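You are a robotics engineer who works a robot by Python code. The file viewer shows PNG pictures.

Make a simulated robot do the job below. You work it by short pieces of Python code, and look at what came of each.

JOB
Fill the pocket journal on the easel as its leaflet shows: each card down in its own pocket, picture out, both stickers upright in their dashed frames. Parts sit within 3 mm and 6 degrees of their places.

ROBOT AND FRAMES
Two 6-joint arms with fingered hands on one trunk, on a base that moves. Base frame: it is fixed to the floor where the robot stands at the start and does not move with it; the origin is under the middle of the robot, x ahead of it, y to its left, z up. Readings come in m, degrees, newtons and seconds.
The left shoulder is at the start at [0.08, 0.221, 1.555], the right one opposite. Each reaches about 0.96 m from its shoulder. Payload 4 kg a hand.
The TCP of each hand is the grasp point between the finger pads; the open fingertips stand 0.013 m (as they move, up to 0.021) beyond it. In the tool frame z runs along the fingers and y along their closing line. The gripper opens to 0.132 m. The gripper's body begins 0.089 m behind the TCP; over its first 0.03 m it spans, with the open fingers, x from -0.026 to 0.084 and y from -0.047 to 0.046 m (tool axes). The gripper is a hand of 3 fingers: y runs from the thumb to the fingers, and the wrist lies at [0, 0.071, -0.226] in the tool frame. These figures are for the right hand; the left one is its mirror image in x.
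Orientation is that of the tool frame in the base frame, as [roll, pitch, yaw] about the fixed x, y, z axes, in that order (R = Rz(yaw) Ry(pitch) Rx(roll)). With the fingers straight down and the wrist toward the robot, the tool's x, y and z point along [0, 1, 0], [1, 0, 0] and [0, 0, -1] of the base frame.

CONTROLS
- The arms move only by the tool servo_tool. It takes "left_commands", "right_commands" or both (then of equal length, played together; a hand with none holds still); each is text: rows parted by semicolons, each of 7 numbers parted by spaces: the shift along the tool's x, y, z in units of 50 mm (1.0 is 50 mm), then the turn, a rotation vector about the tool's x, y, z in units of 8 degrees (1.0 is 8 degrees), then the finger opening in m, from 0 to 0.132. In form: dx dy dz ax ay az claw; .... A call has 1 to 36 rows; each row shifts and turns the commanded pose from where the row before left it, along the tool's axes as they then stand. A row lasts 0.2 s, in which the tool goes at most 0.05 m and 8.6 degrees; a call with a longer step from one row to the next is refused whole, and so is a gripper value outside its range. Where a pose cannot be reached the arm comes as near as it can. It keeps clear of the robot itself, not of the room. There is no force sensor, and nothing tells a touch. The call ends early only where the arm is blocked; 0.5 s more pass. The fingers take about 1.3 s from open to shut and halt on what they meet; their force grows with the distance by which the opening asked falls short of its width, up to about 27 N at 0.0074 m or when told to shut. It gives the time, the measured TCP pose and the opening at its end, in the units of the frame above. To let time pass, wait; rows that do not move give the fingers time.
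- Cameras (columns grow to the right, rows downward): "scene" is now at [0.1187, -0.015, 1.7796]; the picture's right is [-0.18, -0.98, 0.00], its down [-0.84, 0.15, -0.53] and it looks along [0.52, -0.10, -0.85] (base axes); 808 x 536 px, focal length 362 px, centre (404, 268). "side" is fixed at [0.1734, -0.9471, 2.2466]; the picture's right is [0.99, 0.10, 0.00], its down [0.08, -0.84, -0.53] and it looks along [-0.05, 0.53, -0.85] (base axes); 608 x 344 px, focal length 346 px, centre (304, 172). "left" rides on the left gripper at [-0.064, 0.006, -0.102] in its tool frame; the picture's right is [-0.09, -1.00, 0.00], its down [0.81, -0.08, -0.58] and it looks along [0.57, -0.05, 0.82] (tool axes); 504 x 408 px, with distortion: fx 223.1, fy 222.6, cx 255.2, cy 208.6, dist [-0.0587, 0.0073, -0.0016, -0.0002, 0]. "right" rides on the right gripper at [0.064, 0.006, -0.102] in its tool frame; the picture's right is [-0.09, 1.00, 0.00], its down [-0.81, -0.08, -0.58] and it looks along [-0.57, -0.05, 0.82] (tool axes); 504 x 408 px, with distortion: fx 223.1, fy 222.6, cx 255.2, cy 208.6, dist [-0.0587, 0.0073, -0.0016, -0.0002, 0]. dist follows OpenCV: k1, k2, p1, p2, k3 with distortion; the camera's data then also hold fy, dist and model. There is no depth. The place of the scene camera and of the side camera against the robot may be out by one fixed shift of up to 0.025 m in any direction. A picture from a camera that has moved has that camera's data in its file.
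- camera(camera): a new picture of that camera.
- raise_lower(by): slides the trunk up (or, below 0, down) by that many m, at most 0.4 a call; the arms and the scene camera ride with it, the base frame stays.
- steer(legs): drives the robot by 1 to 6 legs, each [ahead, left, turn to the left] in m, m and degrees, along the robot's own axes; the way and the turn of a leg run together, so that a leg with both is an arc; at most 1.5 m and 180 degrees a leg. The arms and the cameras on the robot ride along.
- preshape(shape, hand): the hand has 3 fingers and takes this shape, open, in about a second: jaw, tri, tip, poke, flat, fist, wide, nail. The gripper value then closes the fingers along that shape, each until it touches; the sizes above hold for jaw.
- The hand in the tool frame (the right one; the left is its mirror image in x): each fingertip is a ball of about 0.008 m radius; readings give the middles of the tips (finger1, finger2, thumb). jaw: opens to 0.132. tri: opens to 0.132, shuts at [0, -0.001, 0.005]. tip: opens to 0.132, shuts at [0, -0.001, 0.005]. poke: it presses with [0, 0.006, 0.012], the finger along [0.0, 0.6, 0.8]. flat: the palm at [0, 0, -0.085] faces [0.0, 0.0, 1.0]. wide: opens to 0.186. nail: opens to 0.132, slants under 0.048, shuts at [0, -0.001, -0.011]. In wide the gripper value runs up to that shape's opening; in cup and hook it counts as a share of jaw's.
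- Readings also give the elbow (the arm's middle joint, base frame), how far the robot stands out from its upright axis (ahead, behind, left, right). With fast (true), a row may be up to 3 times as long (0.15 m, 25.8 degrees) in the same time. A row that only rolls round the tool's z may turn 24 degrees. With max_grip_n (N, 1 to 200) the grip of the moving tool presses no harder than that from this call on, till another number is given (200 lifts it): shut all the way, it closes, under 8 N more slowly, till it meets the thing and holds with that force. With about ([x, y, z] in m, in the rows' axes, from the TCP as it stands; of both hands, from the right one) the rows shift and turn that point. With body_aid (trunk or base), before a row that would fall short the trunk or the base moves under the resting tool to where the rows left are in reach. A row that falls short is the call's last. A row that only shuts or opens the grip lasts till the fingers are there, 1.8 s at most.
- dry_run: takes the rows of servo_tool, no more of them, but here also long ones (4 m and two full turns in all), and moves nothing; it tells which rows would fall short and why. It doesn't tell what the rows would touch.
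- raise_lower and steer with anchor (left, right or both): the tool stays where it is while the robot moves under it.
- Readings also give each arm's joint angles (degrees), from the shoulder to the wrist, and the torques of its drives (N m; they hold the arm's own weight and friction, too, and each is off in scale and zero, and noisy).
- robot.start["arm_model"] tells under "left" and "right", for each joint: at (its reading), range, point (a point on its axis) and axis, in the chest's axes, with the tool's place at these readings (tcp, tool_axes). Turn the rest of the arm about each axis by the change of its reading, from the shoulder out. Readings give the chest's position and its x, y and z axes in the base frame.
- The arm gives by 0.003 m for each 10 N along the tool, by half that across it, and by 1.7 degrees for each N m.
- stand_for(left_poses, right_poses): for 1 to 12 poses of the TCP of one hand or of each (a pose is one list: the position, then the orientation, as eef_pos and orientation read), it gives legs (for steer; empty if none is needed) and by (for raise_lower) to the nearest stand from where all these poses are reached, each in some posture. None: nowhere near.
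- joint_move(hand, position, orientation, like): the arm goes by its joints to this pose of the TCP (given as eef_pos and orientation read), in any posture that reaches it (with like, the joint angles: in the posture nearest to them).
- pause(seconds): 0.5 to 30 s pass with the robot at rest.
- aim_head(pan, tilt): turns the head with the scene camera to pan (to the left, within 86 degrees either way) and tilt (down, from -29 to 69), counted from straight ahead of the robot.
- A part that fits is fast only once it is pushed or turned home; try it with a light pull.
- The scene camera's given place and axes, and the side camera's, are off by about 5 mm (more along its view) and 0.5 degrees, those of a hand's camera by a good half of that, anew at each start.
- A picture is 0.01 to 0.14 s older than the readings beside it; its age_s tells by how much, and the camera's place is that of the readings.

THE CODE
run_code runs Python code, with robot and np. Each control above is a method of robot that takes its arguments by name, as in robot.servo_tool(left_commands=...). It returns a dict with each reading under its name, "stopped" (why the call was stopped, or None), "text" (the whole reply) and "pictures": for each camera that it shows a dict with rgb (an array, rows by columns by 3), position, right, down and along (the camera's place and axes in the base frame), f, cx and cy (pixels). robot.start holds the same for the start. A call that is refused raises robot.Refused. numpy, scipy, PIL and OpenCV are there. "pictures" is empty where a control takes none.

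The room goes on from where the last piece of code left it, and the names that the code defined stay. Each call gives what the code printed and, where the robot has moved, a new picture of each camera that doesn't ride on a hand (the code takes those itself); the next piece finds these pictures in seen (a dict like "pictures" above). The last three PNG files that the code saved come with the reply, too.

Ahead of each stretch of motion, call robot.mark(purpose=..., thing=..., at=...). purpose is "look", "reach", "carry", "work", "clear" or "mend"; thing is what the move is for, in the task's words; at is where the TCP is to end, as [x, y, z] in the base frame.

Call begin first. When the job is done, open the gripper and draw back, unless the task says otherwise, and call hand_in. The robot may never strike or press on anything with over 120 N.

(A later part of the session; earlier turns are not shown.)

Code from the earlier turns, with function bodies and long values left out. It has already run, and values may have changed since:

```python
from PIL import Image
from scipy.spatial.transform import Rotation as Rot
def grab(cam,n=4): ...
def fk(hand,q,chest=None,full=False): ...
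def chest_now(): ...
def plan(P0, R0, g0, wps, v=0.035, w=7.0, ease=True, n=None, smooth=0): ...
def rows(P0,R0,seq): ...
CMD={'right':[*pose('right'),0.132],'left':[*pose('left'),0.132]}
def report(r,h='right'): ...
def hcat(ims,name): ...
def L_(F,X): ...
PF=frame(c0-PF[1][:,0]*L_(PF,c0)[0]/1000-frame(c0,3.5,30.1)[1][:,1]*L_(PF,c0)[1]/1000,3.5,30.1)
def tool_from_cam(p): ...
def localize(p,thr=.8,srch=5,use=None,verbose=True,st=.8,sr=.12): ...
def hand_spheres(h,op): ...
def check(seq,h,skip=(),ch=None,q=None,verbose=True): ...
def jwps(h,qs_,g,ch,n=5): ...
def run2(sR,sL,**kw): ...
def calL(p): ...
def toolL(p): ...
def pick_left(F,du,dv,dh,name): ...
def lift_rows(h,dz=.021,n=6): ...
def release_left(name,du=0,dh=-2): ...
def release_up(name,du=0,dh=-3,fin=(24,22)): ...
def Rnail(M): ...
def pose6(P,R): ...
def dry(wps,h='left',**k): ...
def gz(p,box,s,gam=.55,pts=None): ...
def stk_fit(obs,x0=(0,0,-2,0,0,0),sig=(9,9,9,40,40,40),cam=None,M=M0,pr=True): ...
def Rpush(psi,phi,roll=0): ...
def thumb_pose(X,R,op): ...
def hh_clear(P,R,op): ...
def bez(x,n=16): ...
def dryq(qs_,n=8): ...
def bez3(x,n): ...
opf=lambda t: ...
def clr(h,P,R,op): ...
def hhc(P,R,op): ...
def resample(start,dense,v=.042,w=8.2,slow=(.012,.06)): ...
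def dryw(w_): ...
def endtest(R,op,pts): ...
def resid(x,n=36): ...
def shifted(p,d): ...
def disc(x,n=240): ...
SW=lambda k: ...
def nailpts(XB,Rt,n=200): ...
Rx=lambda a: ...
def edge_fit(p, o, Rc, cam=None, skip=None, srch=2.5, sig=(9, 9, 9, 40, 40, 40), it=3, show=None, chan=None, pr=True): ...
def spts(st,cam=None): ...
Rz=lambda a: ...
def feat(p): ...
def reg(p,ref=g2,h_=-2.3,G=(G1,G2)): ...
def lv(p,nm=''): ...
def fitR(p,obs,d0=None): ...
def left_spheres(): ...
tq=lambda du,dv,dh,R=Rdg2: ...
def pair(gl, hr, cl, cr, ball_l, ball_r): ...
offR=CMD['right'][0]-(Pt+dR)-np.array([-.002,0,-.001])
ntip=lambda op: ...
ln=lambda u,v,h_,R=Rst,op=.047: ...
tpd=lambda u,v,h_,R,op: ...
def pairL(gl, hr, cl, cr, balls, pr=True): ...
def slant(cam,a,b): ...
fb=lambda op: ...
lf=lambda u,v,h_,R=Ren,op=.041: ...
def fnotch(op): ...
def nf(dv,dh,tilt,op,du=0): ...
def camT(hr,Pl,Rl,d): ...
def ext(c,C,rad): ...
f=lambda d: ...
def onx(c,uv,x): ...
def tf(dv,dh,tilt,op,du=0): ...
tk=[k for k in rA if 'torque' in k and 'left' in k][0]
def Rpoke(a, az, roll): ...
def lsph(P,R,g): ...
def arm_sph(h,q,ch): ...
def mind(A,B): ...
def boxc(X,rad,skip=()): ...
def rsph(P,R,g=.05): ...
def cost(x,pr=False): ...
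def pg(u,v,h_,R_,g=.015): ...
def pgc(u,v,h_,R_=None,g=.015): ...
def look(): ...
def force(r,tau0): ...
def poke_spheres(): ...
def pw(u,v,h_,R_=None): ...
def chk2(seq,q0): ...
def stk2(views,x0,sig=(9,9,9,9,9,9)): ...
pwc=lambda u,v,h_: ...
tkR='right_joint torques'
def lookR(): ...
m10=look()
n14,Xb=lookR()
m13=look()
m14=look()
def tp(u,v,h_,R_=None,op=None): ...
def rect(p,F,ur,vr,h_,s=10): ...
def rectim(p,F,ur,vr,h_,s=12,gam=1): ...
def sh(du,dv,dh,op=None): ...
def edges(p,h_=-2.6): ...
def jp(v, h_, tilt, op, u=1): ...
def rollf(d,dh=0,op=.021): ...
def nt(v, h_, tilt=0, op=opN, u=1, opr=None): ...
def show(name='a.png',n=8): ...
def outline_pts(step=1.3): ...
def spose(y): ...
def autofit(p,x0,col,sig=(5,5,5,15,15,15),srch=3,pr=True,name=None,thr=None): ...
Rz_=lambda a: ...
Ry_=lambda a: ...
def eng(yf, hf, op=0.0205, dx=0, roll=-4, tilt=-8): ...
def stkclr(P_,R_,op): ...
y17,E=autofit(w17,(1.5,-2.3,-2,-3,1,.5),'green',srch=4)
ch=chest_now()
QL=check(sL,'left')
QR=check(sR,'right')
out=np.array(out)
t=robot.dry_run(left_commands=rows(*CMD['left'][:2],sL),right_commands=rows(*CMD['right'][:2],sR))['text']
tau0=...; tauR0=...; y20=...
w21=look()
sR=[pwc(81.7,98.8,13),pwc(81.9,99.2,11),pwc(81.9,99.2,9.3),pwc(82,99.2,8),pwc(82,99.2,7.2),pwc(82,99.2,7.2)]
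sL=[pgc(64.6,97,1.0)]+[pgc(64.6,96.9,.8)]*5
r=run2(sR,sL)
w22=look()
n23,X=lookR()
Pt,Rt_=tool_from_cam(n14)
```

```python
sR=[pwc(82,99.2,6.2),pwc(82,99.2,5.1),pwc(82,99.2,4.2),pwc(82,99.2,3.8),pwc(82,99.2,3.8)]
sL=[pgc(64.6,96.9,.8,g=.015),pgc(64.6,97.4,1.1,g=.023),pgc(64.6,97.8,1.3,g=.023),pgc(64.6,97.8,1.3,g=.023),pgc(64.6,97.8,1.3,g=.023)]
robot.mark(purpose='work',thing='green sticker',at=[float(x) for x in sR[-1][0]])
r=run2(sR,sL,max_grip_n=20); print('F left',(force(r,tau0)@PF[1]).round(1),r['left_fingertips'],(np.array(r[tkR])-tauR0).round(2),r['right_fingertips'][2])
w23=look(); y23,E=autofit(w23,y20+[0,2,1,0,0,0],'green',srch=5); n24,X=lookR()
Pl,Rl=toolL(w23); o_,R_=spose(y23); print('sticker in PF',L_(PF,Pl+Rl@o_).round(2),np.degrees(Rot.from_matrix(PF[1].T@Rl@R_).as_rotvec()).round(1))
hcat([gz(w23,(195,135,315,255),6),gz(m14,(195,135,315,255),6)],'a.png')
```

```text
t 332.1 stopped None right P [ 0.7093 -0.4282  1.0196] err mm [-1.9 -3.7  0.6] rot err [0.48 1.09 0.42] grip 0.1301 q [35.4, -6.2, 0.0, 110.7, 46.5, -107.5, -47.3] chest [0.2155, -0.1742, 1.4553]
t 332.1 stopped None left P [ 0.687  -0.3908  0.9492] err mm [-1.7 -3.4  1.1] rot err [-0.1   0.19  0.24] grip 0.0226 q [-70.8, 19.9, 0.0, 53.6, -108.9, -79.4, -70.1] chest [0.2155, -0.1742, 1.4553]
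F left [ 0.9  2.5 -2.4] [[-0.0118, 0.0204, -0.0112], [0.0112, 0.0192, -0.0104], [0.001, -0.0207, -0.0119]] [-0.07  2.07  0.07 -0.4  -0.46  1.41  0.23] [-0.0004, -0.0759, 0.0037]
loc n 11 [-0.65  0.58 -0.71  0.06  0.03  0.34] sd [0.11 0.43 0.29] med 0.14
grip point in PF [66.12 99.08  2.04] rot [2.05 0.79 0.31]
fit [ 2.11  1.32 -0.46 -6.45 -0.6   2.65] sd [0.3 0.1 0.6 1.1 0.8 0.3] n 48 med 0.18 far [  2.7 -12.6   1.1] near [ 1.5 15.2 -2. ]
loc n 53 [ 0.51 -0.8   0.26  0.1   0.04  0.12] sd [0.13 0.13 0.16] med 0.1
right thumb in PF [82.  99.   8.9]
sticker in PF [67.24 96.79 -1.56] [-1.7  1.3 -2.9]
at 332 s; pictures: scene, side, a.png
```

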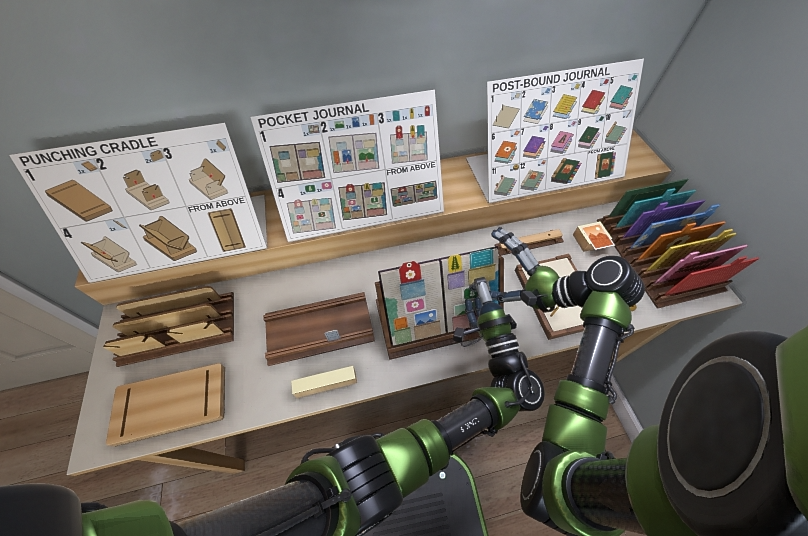

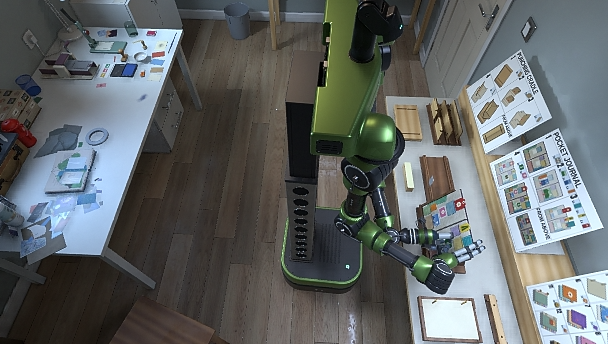

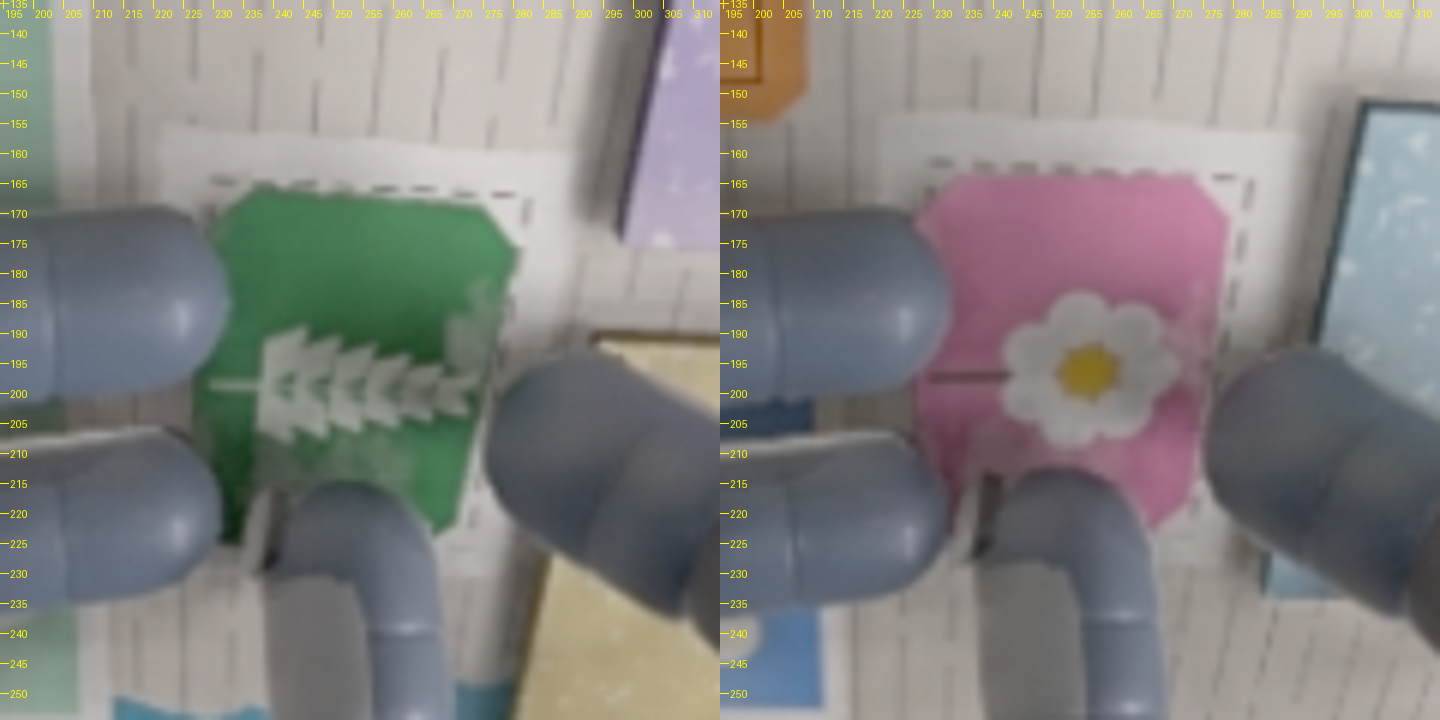

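```python
sL=[pgc(64.6,98.3,2.8,g=.023),pgc(64.6,97.9,4.2,g=.023),pgc(64.6,96.5,4.6,g=.023),pgc(64.6,95,4.7,g=.023),pgc(64.6,94,4.7,g=.0265),pgc(64.6,93.7,4.7,g=.0265)]
sR=[pwc(82,99.9,3.8),pwc(82,100.5,3.7)]+[pwc(82,100.8,3.6)]*4
robot.mark(purpose='clear',thing='green sticker',at=[float(x) for x in sL[-1][0]])
r=run2(sR,sL); print('F left',(force(r,tau0)@PF[1]).round(1),r['left_fingertips'],(np.array(r[tkR])-tauR0).round(2),r['right_fingertips'][2])
w24=look(); y24,E=autofit(w24,y23+[0,-5,2,1,0,0],'green',srch=5); n25,X=lookR()
Pl,Rl=toolL(w24); o_,R_=spose(y24); print('sticker in PF',L_(PF,Pl+Rl@o_).round(2),np.degrees(Rot.from_matrix(PF[1].T@Rl@R_).as_rotvec()).round(1))
hcat([gz(w24,(195,135,315,255),6),rectim(w24,PF,(35,100),(70,130),0,s=12,gam=.6)],'a.png')
```

```text
t 333.8 stopped None right P [ 0.7104 -0.4279  1.0203] err mm [-1.8 -3.4 -0. ] rot err [0.21 1.12 0.41] grip 0.13 q [35.1, -6.2, 0.0, 110.9, 46.4, -107.4, -47.1] chest [0.2154, -0.1744, 1.4553]
t 333.8 stopped None left P [ 0.6818 -0.3914  0.9466] err mm [-1.9 -3.7  0.4] rot err [-0.1   0.19 -0.06] grip 0.0263 q [-71.4, 19.7, 0.0, 53.5, -108.7, -80.1, -69.9] chest [0.2154, -0.1744, 1.4553]
F left [ 0.1  0.2 -0.7] [[-0.0126, 0.0209, -0.0108], [0.0119, 0.0207, -0.0106], [0.0003, -0.0224, -0.011]] [-0.5   2.43  0.13  0.16  0.28  1.41  0.21] [0.0004, -0.0736, 0.0042]
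loc n 14 [-0.18 -0.84  0.88  0.09  0.31  0.45] sd [0.17 0.49 0.32] med 0.23
grip point in PF [66.38 94.32  5.79] rot [1.78 0.79 0.35]
fit [ 1.73 -4.19  4.32 -4.62 -0.8   2.52] sd [0.3 0.  0.4 0.9 0.6 0.2] n 70 med 0.15 far [  2.3 -18.1   5.5] near [1.1 9.8 3.2]
loc n 56 [ 0.07 -1.42 -1.02 -0.04  0.04  0.1 ] sd [0.11 0.11 0.11] med 0.11
right thumb in PF [ 81.6 100.4   8. ]
sticker in PF [67.1  97.89 -2.15] [-0.2  1.5 -2.7]
at 334 s; pictures: scene, side, a.png
```

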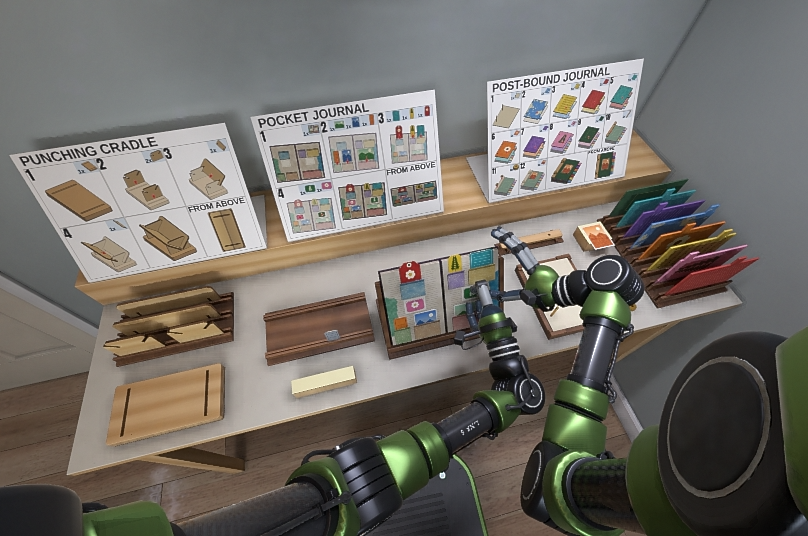

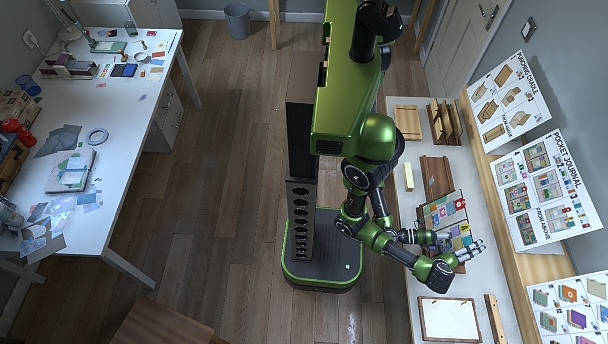

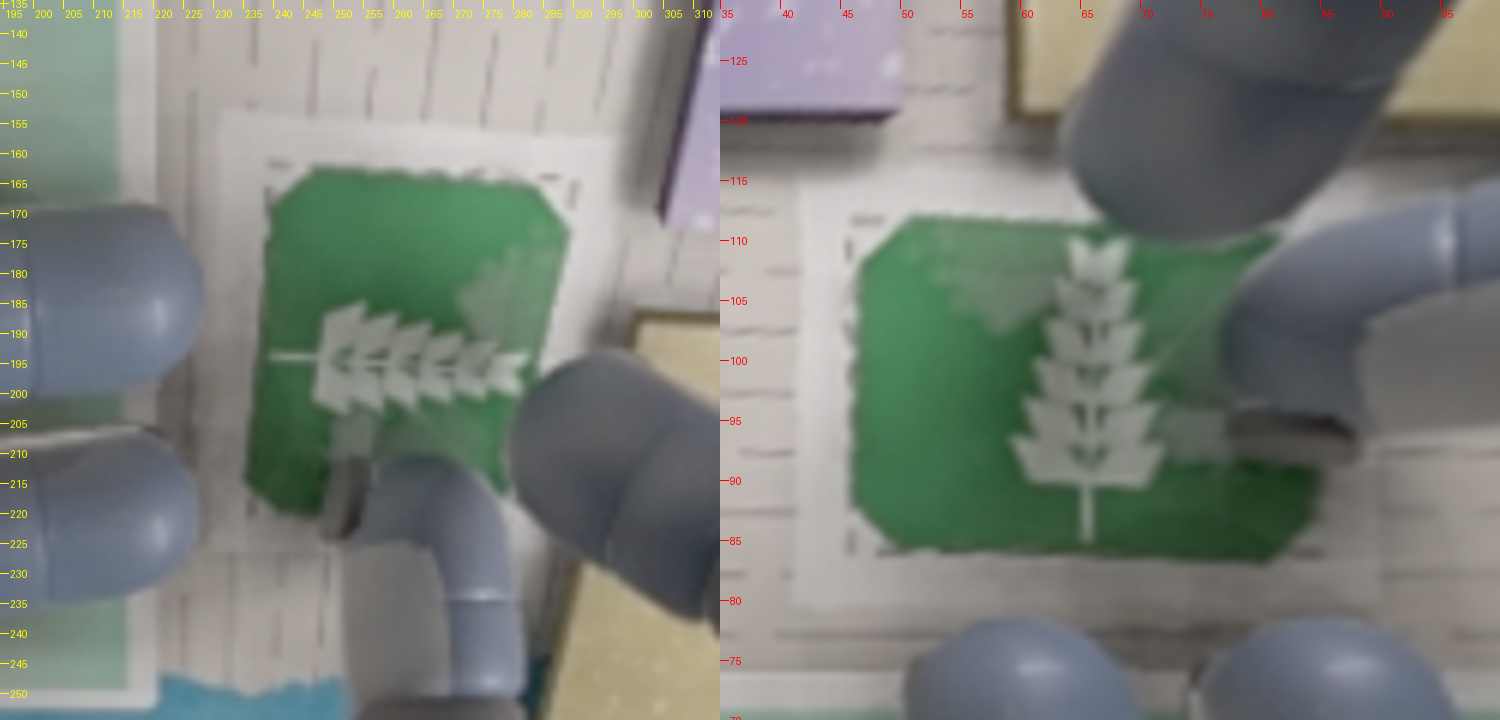

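```python
ch=chest_now()
sR=[pwc(82,100.1,5.5),pwc(82,99.7,9),pwc(82.3,99.6,13)]+plan(*pwc(82.3,99.6,13),[pwc(90,99.5,22),pwc(106,99,32),pwc(119,95,42)],n=5,ease=False,smooth=1)
sL=[pgc(64.6,93.7,6,g=.0265),pgc(64.6,93.7,9,g=.0265),pgc(64.3,94,14,g=.0265)]+plan(*pgc(64.3,94,14,g=.0265),[pgc(61,95,24,g=.03),pgc(54,97,36,g=.04),pgc(46,98,44,g=.046)],n=5,ease=False,smooth=1)
def both(sL,sR):
    QL=check(sL,'left'); QR=check(sR,'right'); out=[]
    for i,(a,b) in enumerate(zip(sL,sR)):
        LS_=lsph(*a) if a[2]<.05 else (a[0]+hand_spheres('left',a[2])[0]@a[1].T,hand_spheres('left',a[2])[1]); RS_=rsph(b[0]-offR,b[1],.13); LA=arm_sph('left',QL[i],ch); RA=arm_sph('right',QR[i],ch)
        out.append((mind(LS_,RS_)[0],mind(LS_,RA)[0],mind(LA,RA)[0],boxc(*LS_)[0],boxc(*RS_)[0]))
    out=np.array(out); print(out.T.round())
    t=robot.dry_run(left_commands=rows(*CMD['left'][:2],sL),right_commands=rows(*CMD['right'][:2],sR))['text']; print(t[:160]); return out,t.startswith('every')
out,ok=both(sL,sR)
if ok and out[:,:3].min()>3:
    robot.mark(purpose='clear',thing='green sticker',at=[float(x) for x in sR[-1][0]])
    r=run2(sR,sL)
    w25=localize(calL(grab('left',10)),thr=.7,st=1.5,sr=.3); n26,X=lookR()
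    hcat([rectim(w25,PF,(35,100),(70,130),0.2,s=12,gam=.6)],'a.png')
```

```text
left 8 rows; clearance (-12.3, 'jtop', 8, 'row', 0) ik err 0.0 q min [ -74.   13.   54. -109.  -80.  -77.] max [ -71.   19.   67. -107.  -79.  -70.]
right 8 rows; clearance (-1.7, 'page', 0, 'row', 0) ik err 0.0 q min [  34.   -7.  111.   46. -113.  -52.] max [  43.   -6.  113.   47. -106.  -47.]
[[ 9.  9. 10. 16. 24. 33. 43. 54.]
 [32. 30. 28. 25. 23. 22. 21. 18.]
 [40. 39. 36. 33. 31. 30. 30. 27.]
 [-0.  3.  8. 14. 21. 27. 33. 38.]
 [-2.  1.  5. 12. 18. 23. 24. 22.]]
every row is in reach
left fingertips at the last pose, as now bent (base frame): [[0.63, -0.363, 0.955], [0.631, -0.387, 0.955], [0.648, -0.375, 0.994]]
right 
t 335.9 stopped None right P [ 0.6791 -0.4668  1.0347] err mm [ 0.8 -3.2  0.1] rot err [ 0.18  0.12 -0.09] grip 0.1306 q [43.9, -6.2, 0.0, 112.9, 47.6, -114.2, -51.8] chest [0.2174, -0.1739, 1.4543]
t 335.9 stopped None left P [ 0.6503 -0.3744  0.9691] err mm [-0.5 -3.4 -0.6] rot err [-0.1   0.19 -0.06] grip 0.0442 q [-74.8, 13.1, 0.0, 67.1, -106.7, -81.0, -77.8] chest [0.2174, -0.1739, 1.4543]
loc n 32 [ 0.57 -0.81  0.16 -0.16 -0.01 -0.05] sd [0.09 0.21 0.18] med 0.18
loc n 89 [ 0.29 -0.26 -0.18  0.06  0.09  0.06] sd [0.1  0.12 0.14] med 0.13
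right thumb in PF [118.7  96.   42.7]
at 336 s; pictures: scene, side, a.png
```

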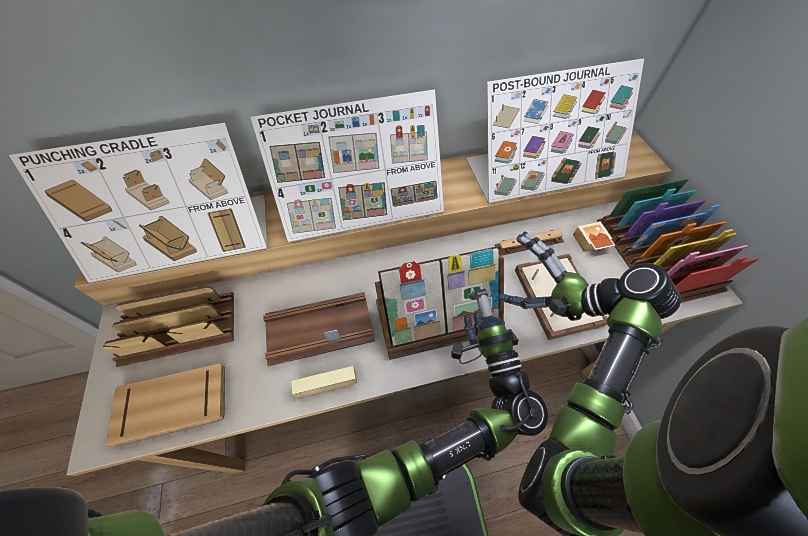

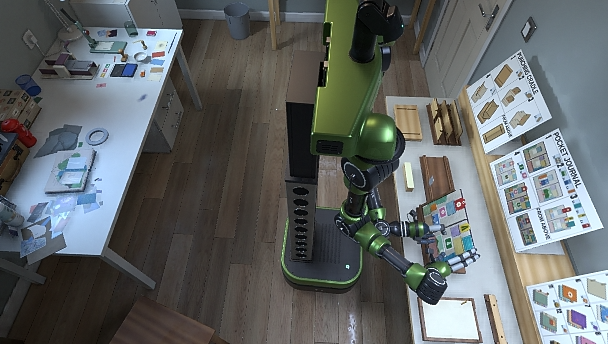

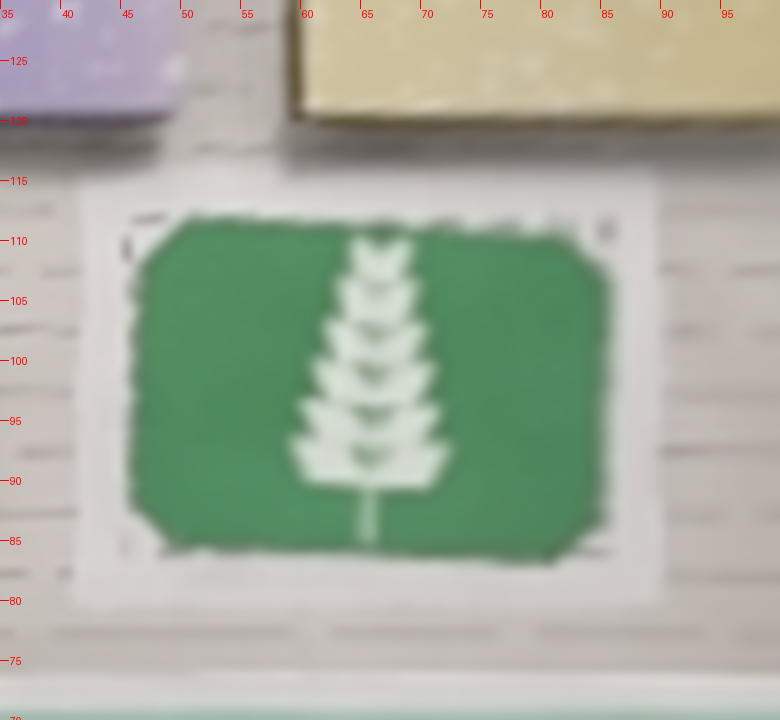

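```python
ch=chest_now(); qr=np.array(r['right_joint angles'])
wR=jwps('right',[qr,np.array([54,2,0,118,47,-108,-66.])],.13,ch,n=4)
d0=CMD['right'][0]-fk('right',qr,ch)[0]; wR=[(p+d0,R_,g) for p,R_,g in wR]
sR=plan(*CMD['right'],wR,n=9)
sL=plan(*CMD['left'],[pgc(5,98,75,g=.08),pgc(-50,98,140,g=.13)],n=9,smooth=1)
out,ok=both(sL,sR); print('right end',sR[-1][0],L_(PF,sR[-1][0]).round())
if ok and out.min()>10:
    robot.mark(purpose='clear',thing='pocket journal',at=[float(x) for x in sL[-1][0]])
    r=run2(sR,sL)
    w26=localize(calL(grab('left',12)),thr=.7,st=1.5,sr=.3)
    rectim(w26,PF,(-145,145),(-15,225),1,s=4.5,gam=.7).save('a.png')
    sc=grab('scene',12); Image.fromarray(sc['rgb']).crop((240,85,520,365)).resize((1120,1120),Image.LANCZOS).save('b.png')
```

```text
left 9 rows; clearance (27.9, 'greenIn', 8, 'row', 0) ik err 0.0 q min [ -84.   -6.   70. -107.  -87.  -91.] max [ -74.   11.   97. -105.  -80.  -79.]
right 9 rows; clearance (24.7, 'rightkit', 2, 'row', 0) ik err 0.0 q min [  44.   -6.  113.   47. -113.  -66.] max [  53.    2.  118.   47. -108.  -52.]
[[ 66.  96. 125. 152. 178. 205. 231. 251. 261.]
 [ 15.  14.  10.   4.   2.   6.  15.  25.  30.]
 [ 23.  22.  18.  12.  10.  14.  23.  33.  38.]
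 [ 42.  34.  42.  54.  67.  81.  92.  99. 103.]
 [ 24.  25.  30.  40.  52.  64.  77.  87.  91.]]
every row is in reach
left fingertips at the last pose, as now bent (base frame): [[0.537, -0.273, 0.994], [0.539, -0.297, 0.995], [0.565, -0.284, 1.051]]
right
right end [ 0.696  -0.5719  1.1251] [246. 250.  90.]
at 336 s; pictures: scene, side
```

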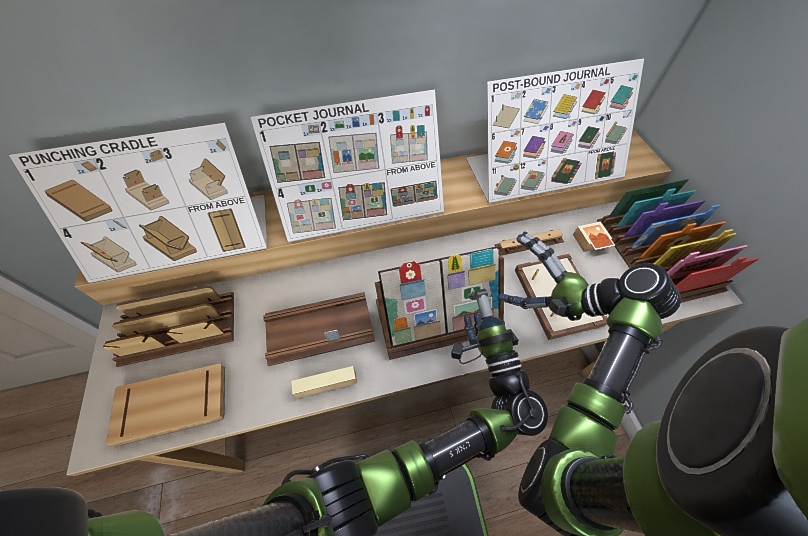

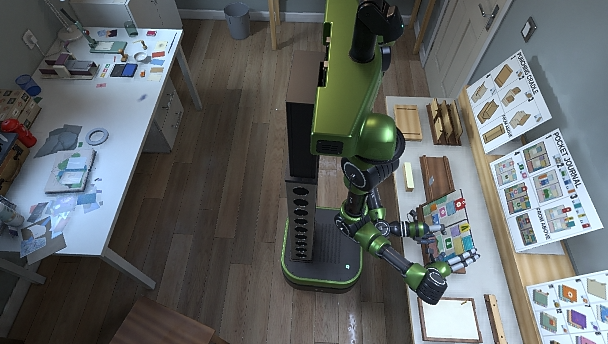

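```python
sL=plan(*CMD['left'],[pgc(-10,98,62,g=.046),pgc(-50,98,95,g=.1),pgc(-62,98,138,g=.13)],n=9,smooth=1)
out,ok=both(sL,sR)
if ok and out.min()>12:
    robot.mark(purpose='clear',thing='pocket journal',at=[float(x) for x in sL[-1][0]])
    r=run2(sR,sL)
    w26=localize(calL(grab('left',12)),thr=.7,st=1.5,sr=.3)
    rectim(w26,PF,(-145,145),(-15,225),1,s=4.5,gam=.7).save('a.png')
    sc=grab('scene',12); Image.fromarray(sc['rgb']).crop((240,85,520,365)).resize((1120,1120),Image.LANCZOS).save('b.png')
```

```text
left 9 rows; clearance (26.1, 'greenIn', 8, 'row', 0) ik err 0.0 q min [ -84.   -7.   70. -107.  -87.  -91.] max [ -74.   11.   99. -105.  -80.  -78.]
right 9 rows; clearance (24.7, 'rightkit', 2, 'row', 0) ik err 0.0 q min [  44.   -6.  113.   47. -113.  -66.] max [  53.    2.  118.   47. -108.  -52.]
[[ 67.  99. 134. 165. 196. 223. 247. 264. 271.]
 [ 18.  22.  23.  23.  27.  32.  36.  40.  42.]
 [ 26.  30.  31.  32.  35.  40.  44.  48.  51.]
 [ 41.  45.  52.  46.  54.  68.  84.  95. 101.]
 [ 24.  25.  30.  40.  52.  64.  77.  87.  91.]]
every row is in reach
left fingertips at the last pose, as now bent (base frame): [[0.538, -0.261, 0.993], [0.54, -0.284, 0.994], [0.566, -0.271, 1.05]]
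right f
t 338.3 stopped None right P [ 0.6975 -0.5775  1.1258] err mm [ 1.5 -5.6  0.7] rot err [0.41 0.26 0.31] grip 0.1306 q [54.2, 2.3, 0.0, 117.5, 47.3, -108.2, -66.0] chest [0.2171, -0.1736, 1.4543]
t 338.3 stopped None left P [ 0.5615 -0.2717  1.0171] err mm [-1.5 -3.5  0.3] rot err [-0.1   0.19  0.04] grip 0.1314 q [-84.6, -6.9, 0.0, 98.7, -104.6, -87.4, -91.6] chest [0.2171, -0.1736, 1.4543]
loc n 116 [-0.93  1.44  0.42 -0.23 -0.15 -0.32] sd [0.08 0.14 0.15] med 0.09
at 338 s; pictures: scene, side, a.png, b.png
```

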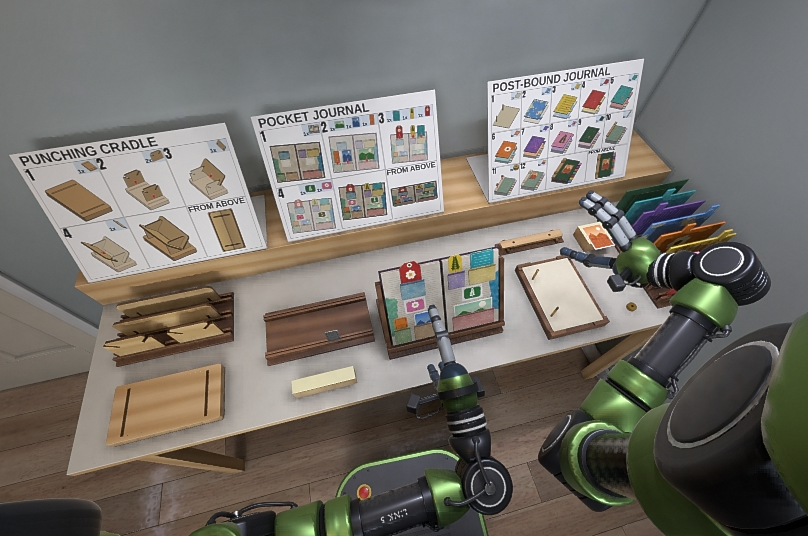

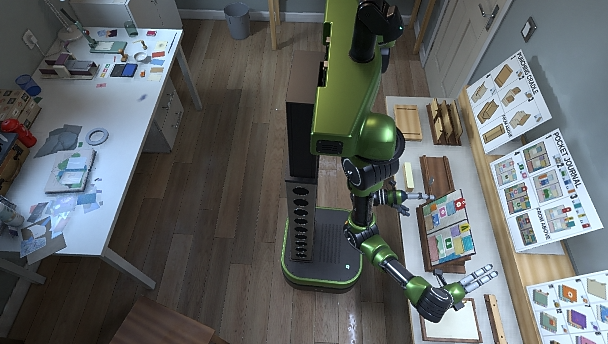

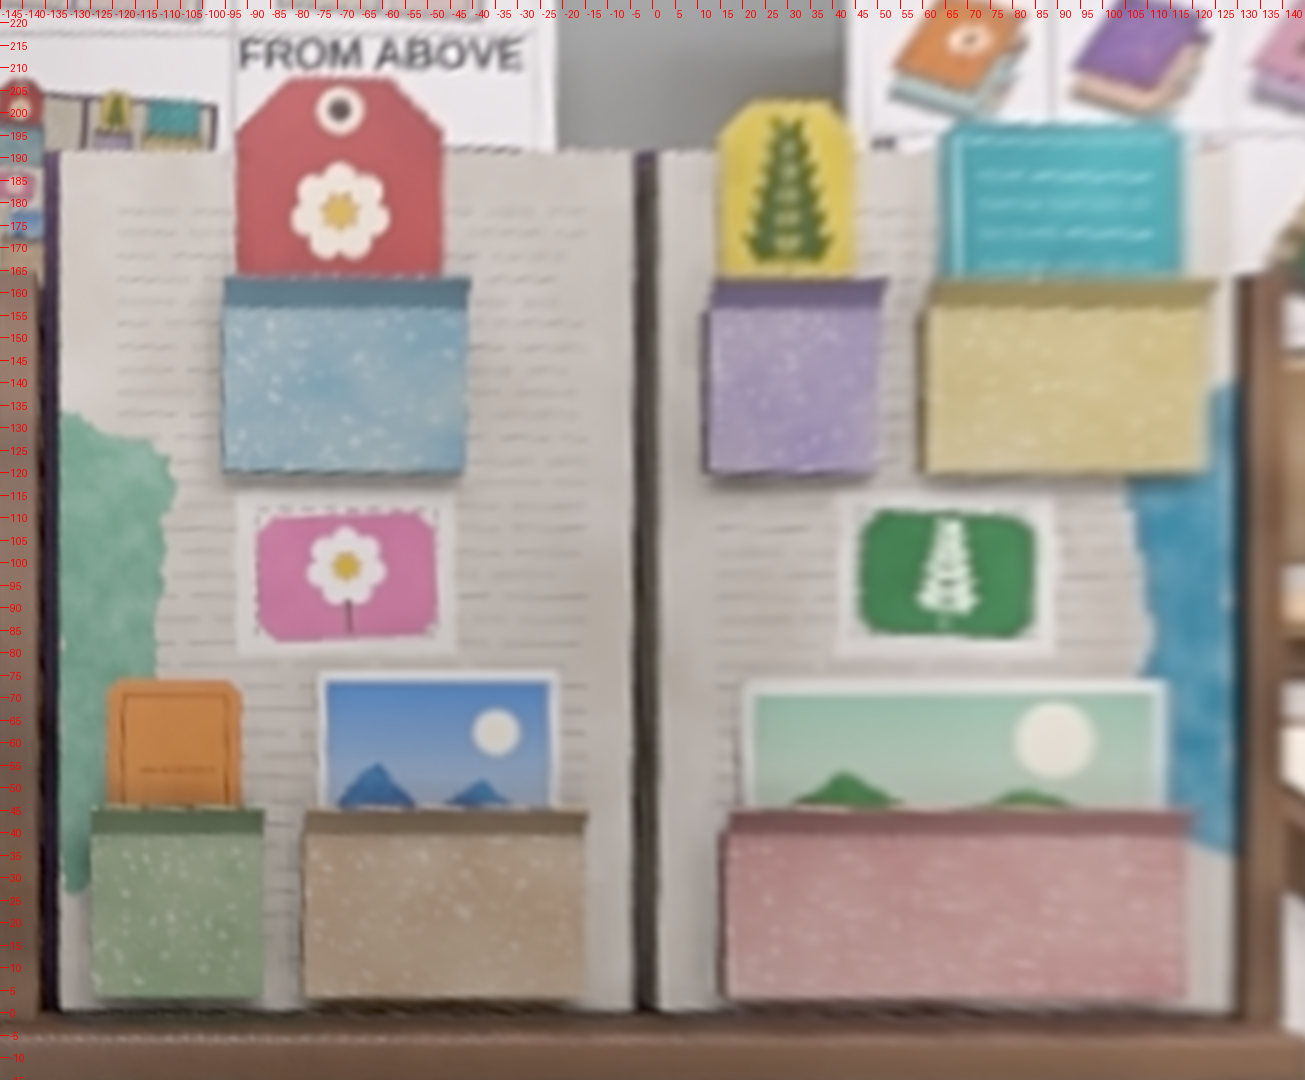

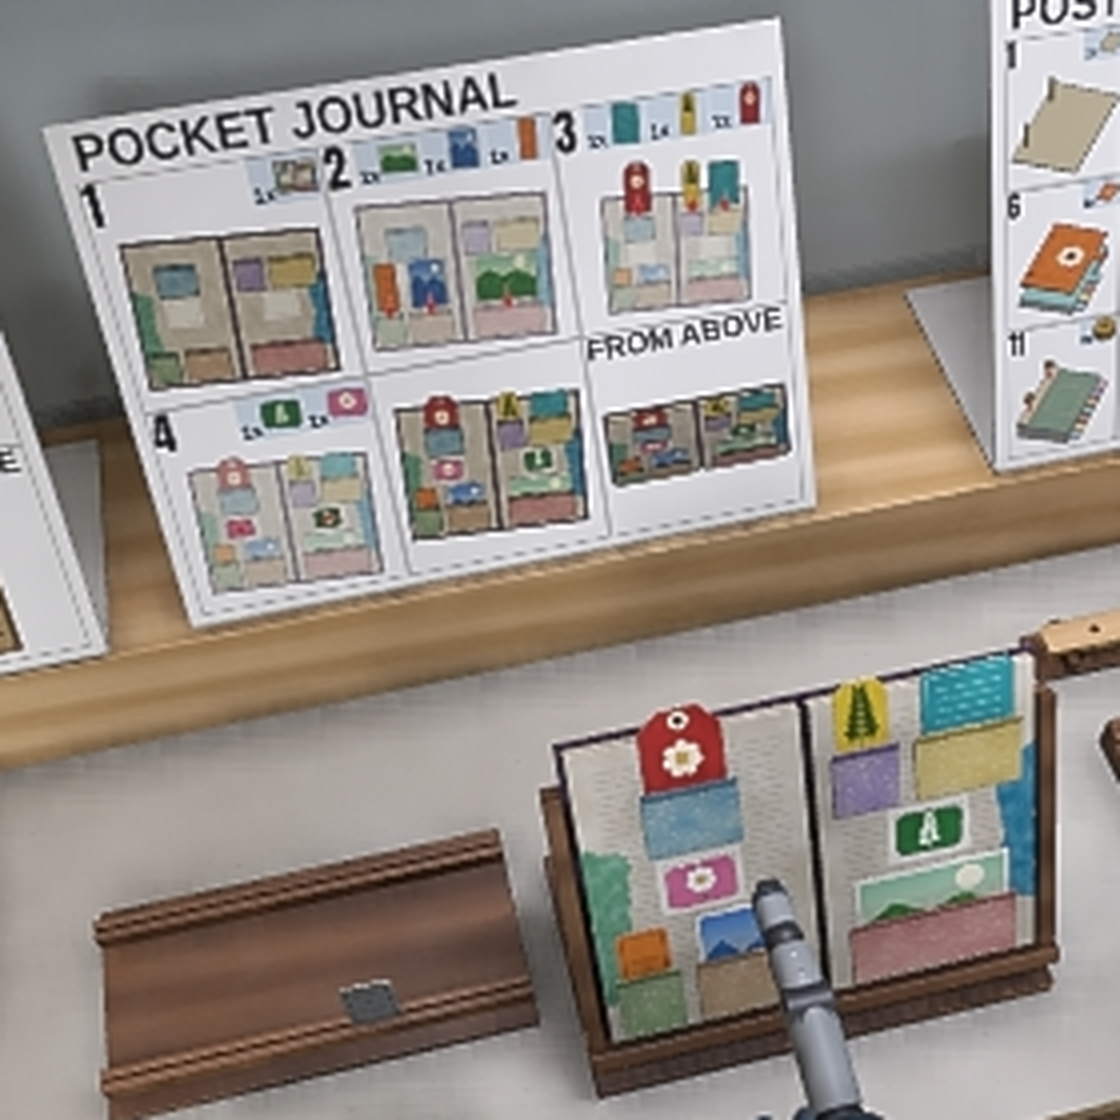

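```python
sdN=grab('side',10); s0=robot.start['pictures']['side']
box=(380,85,520,344)
hcat([Image.fromarray(s0['rgb']).crop(box).resize((560,1036),Image.LANCZOS),Image.fromarray(sdN['rgb']).crop(box).resize((560,1036),Image.LANCZOS)],'a.png')
```

```text
at 338 s; pictures: a.png
```

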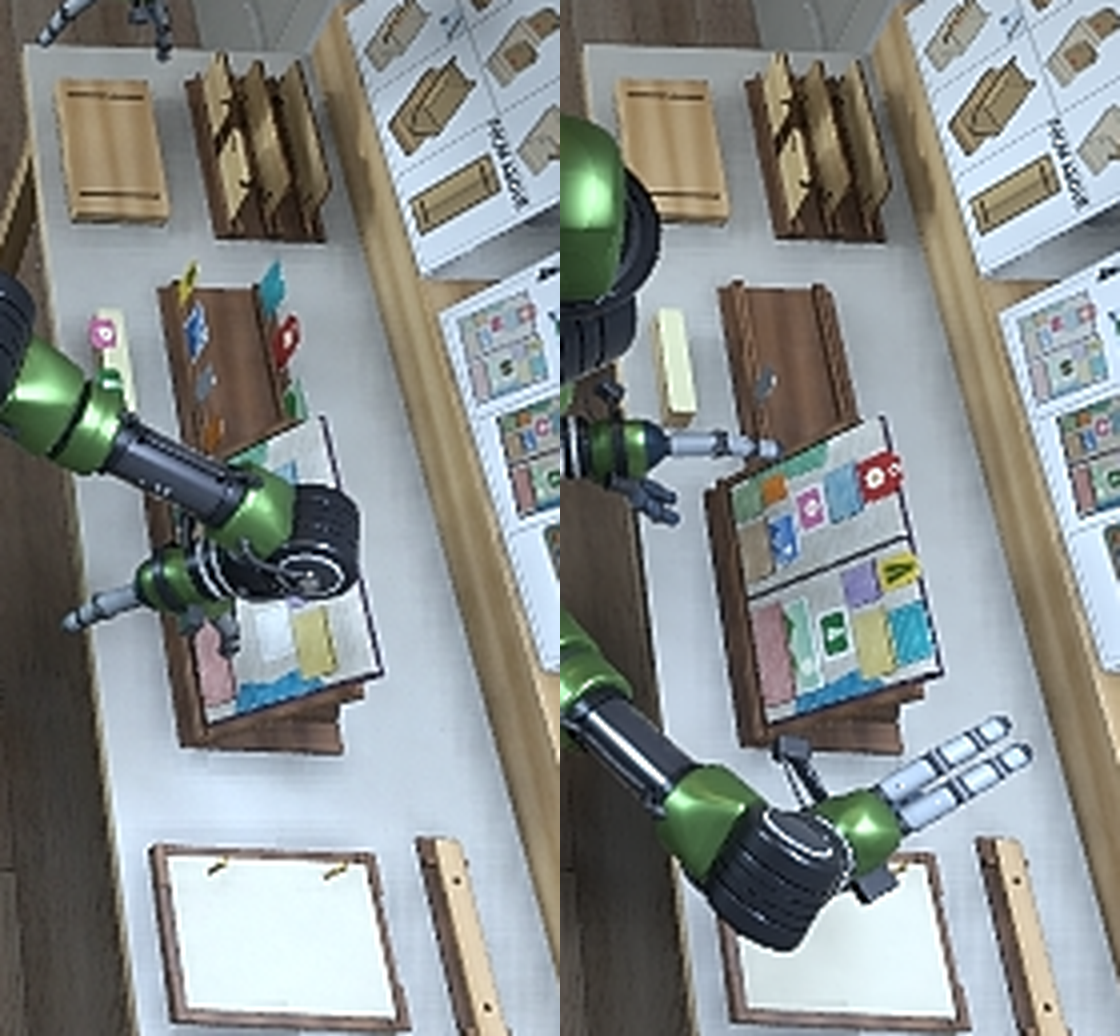

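Request:
hand_in()

```text
Handed in.
```

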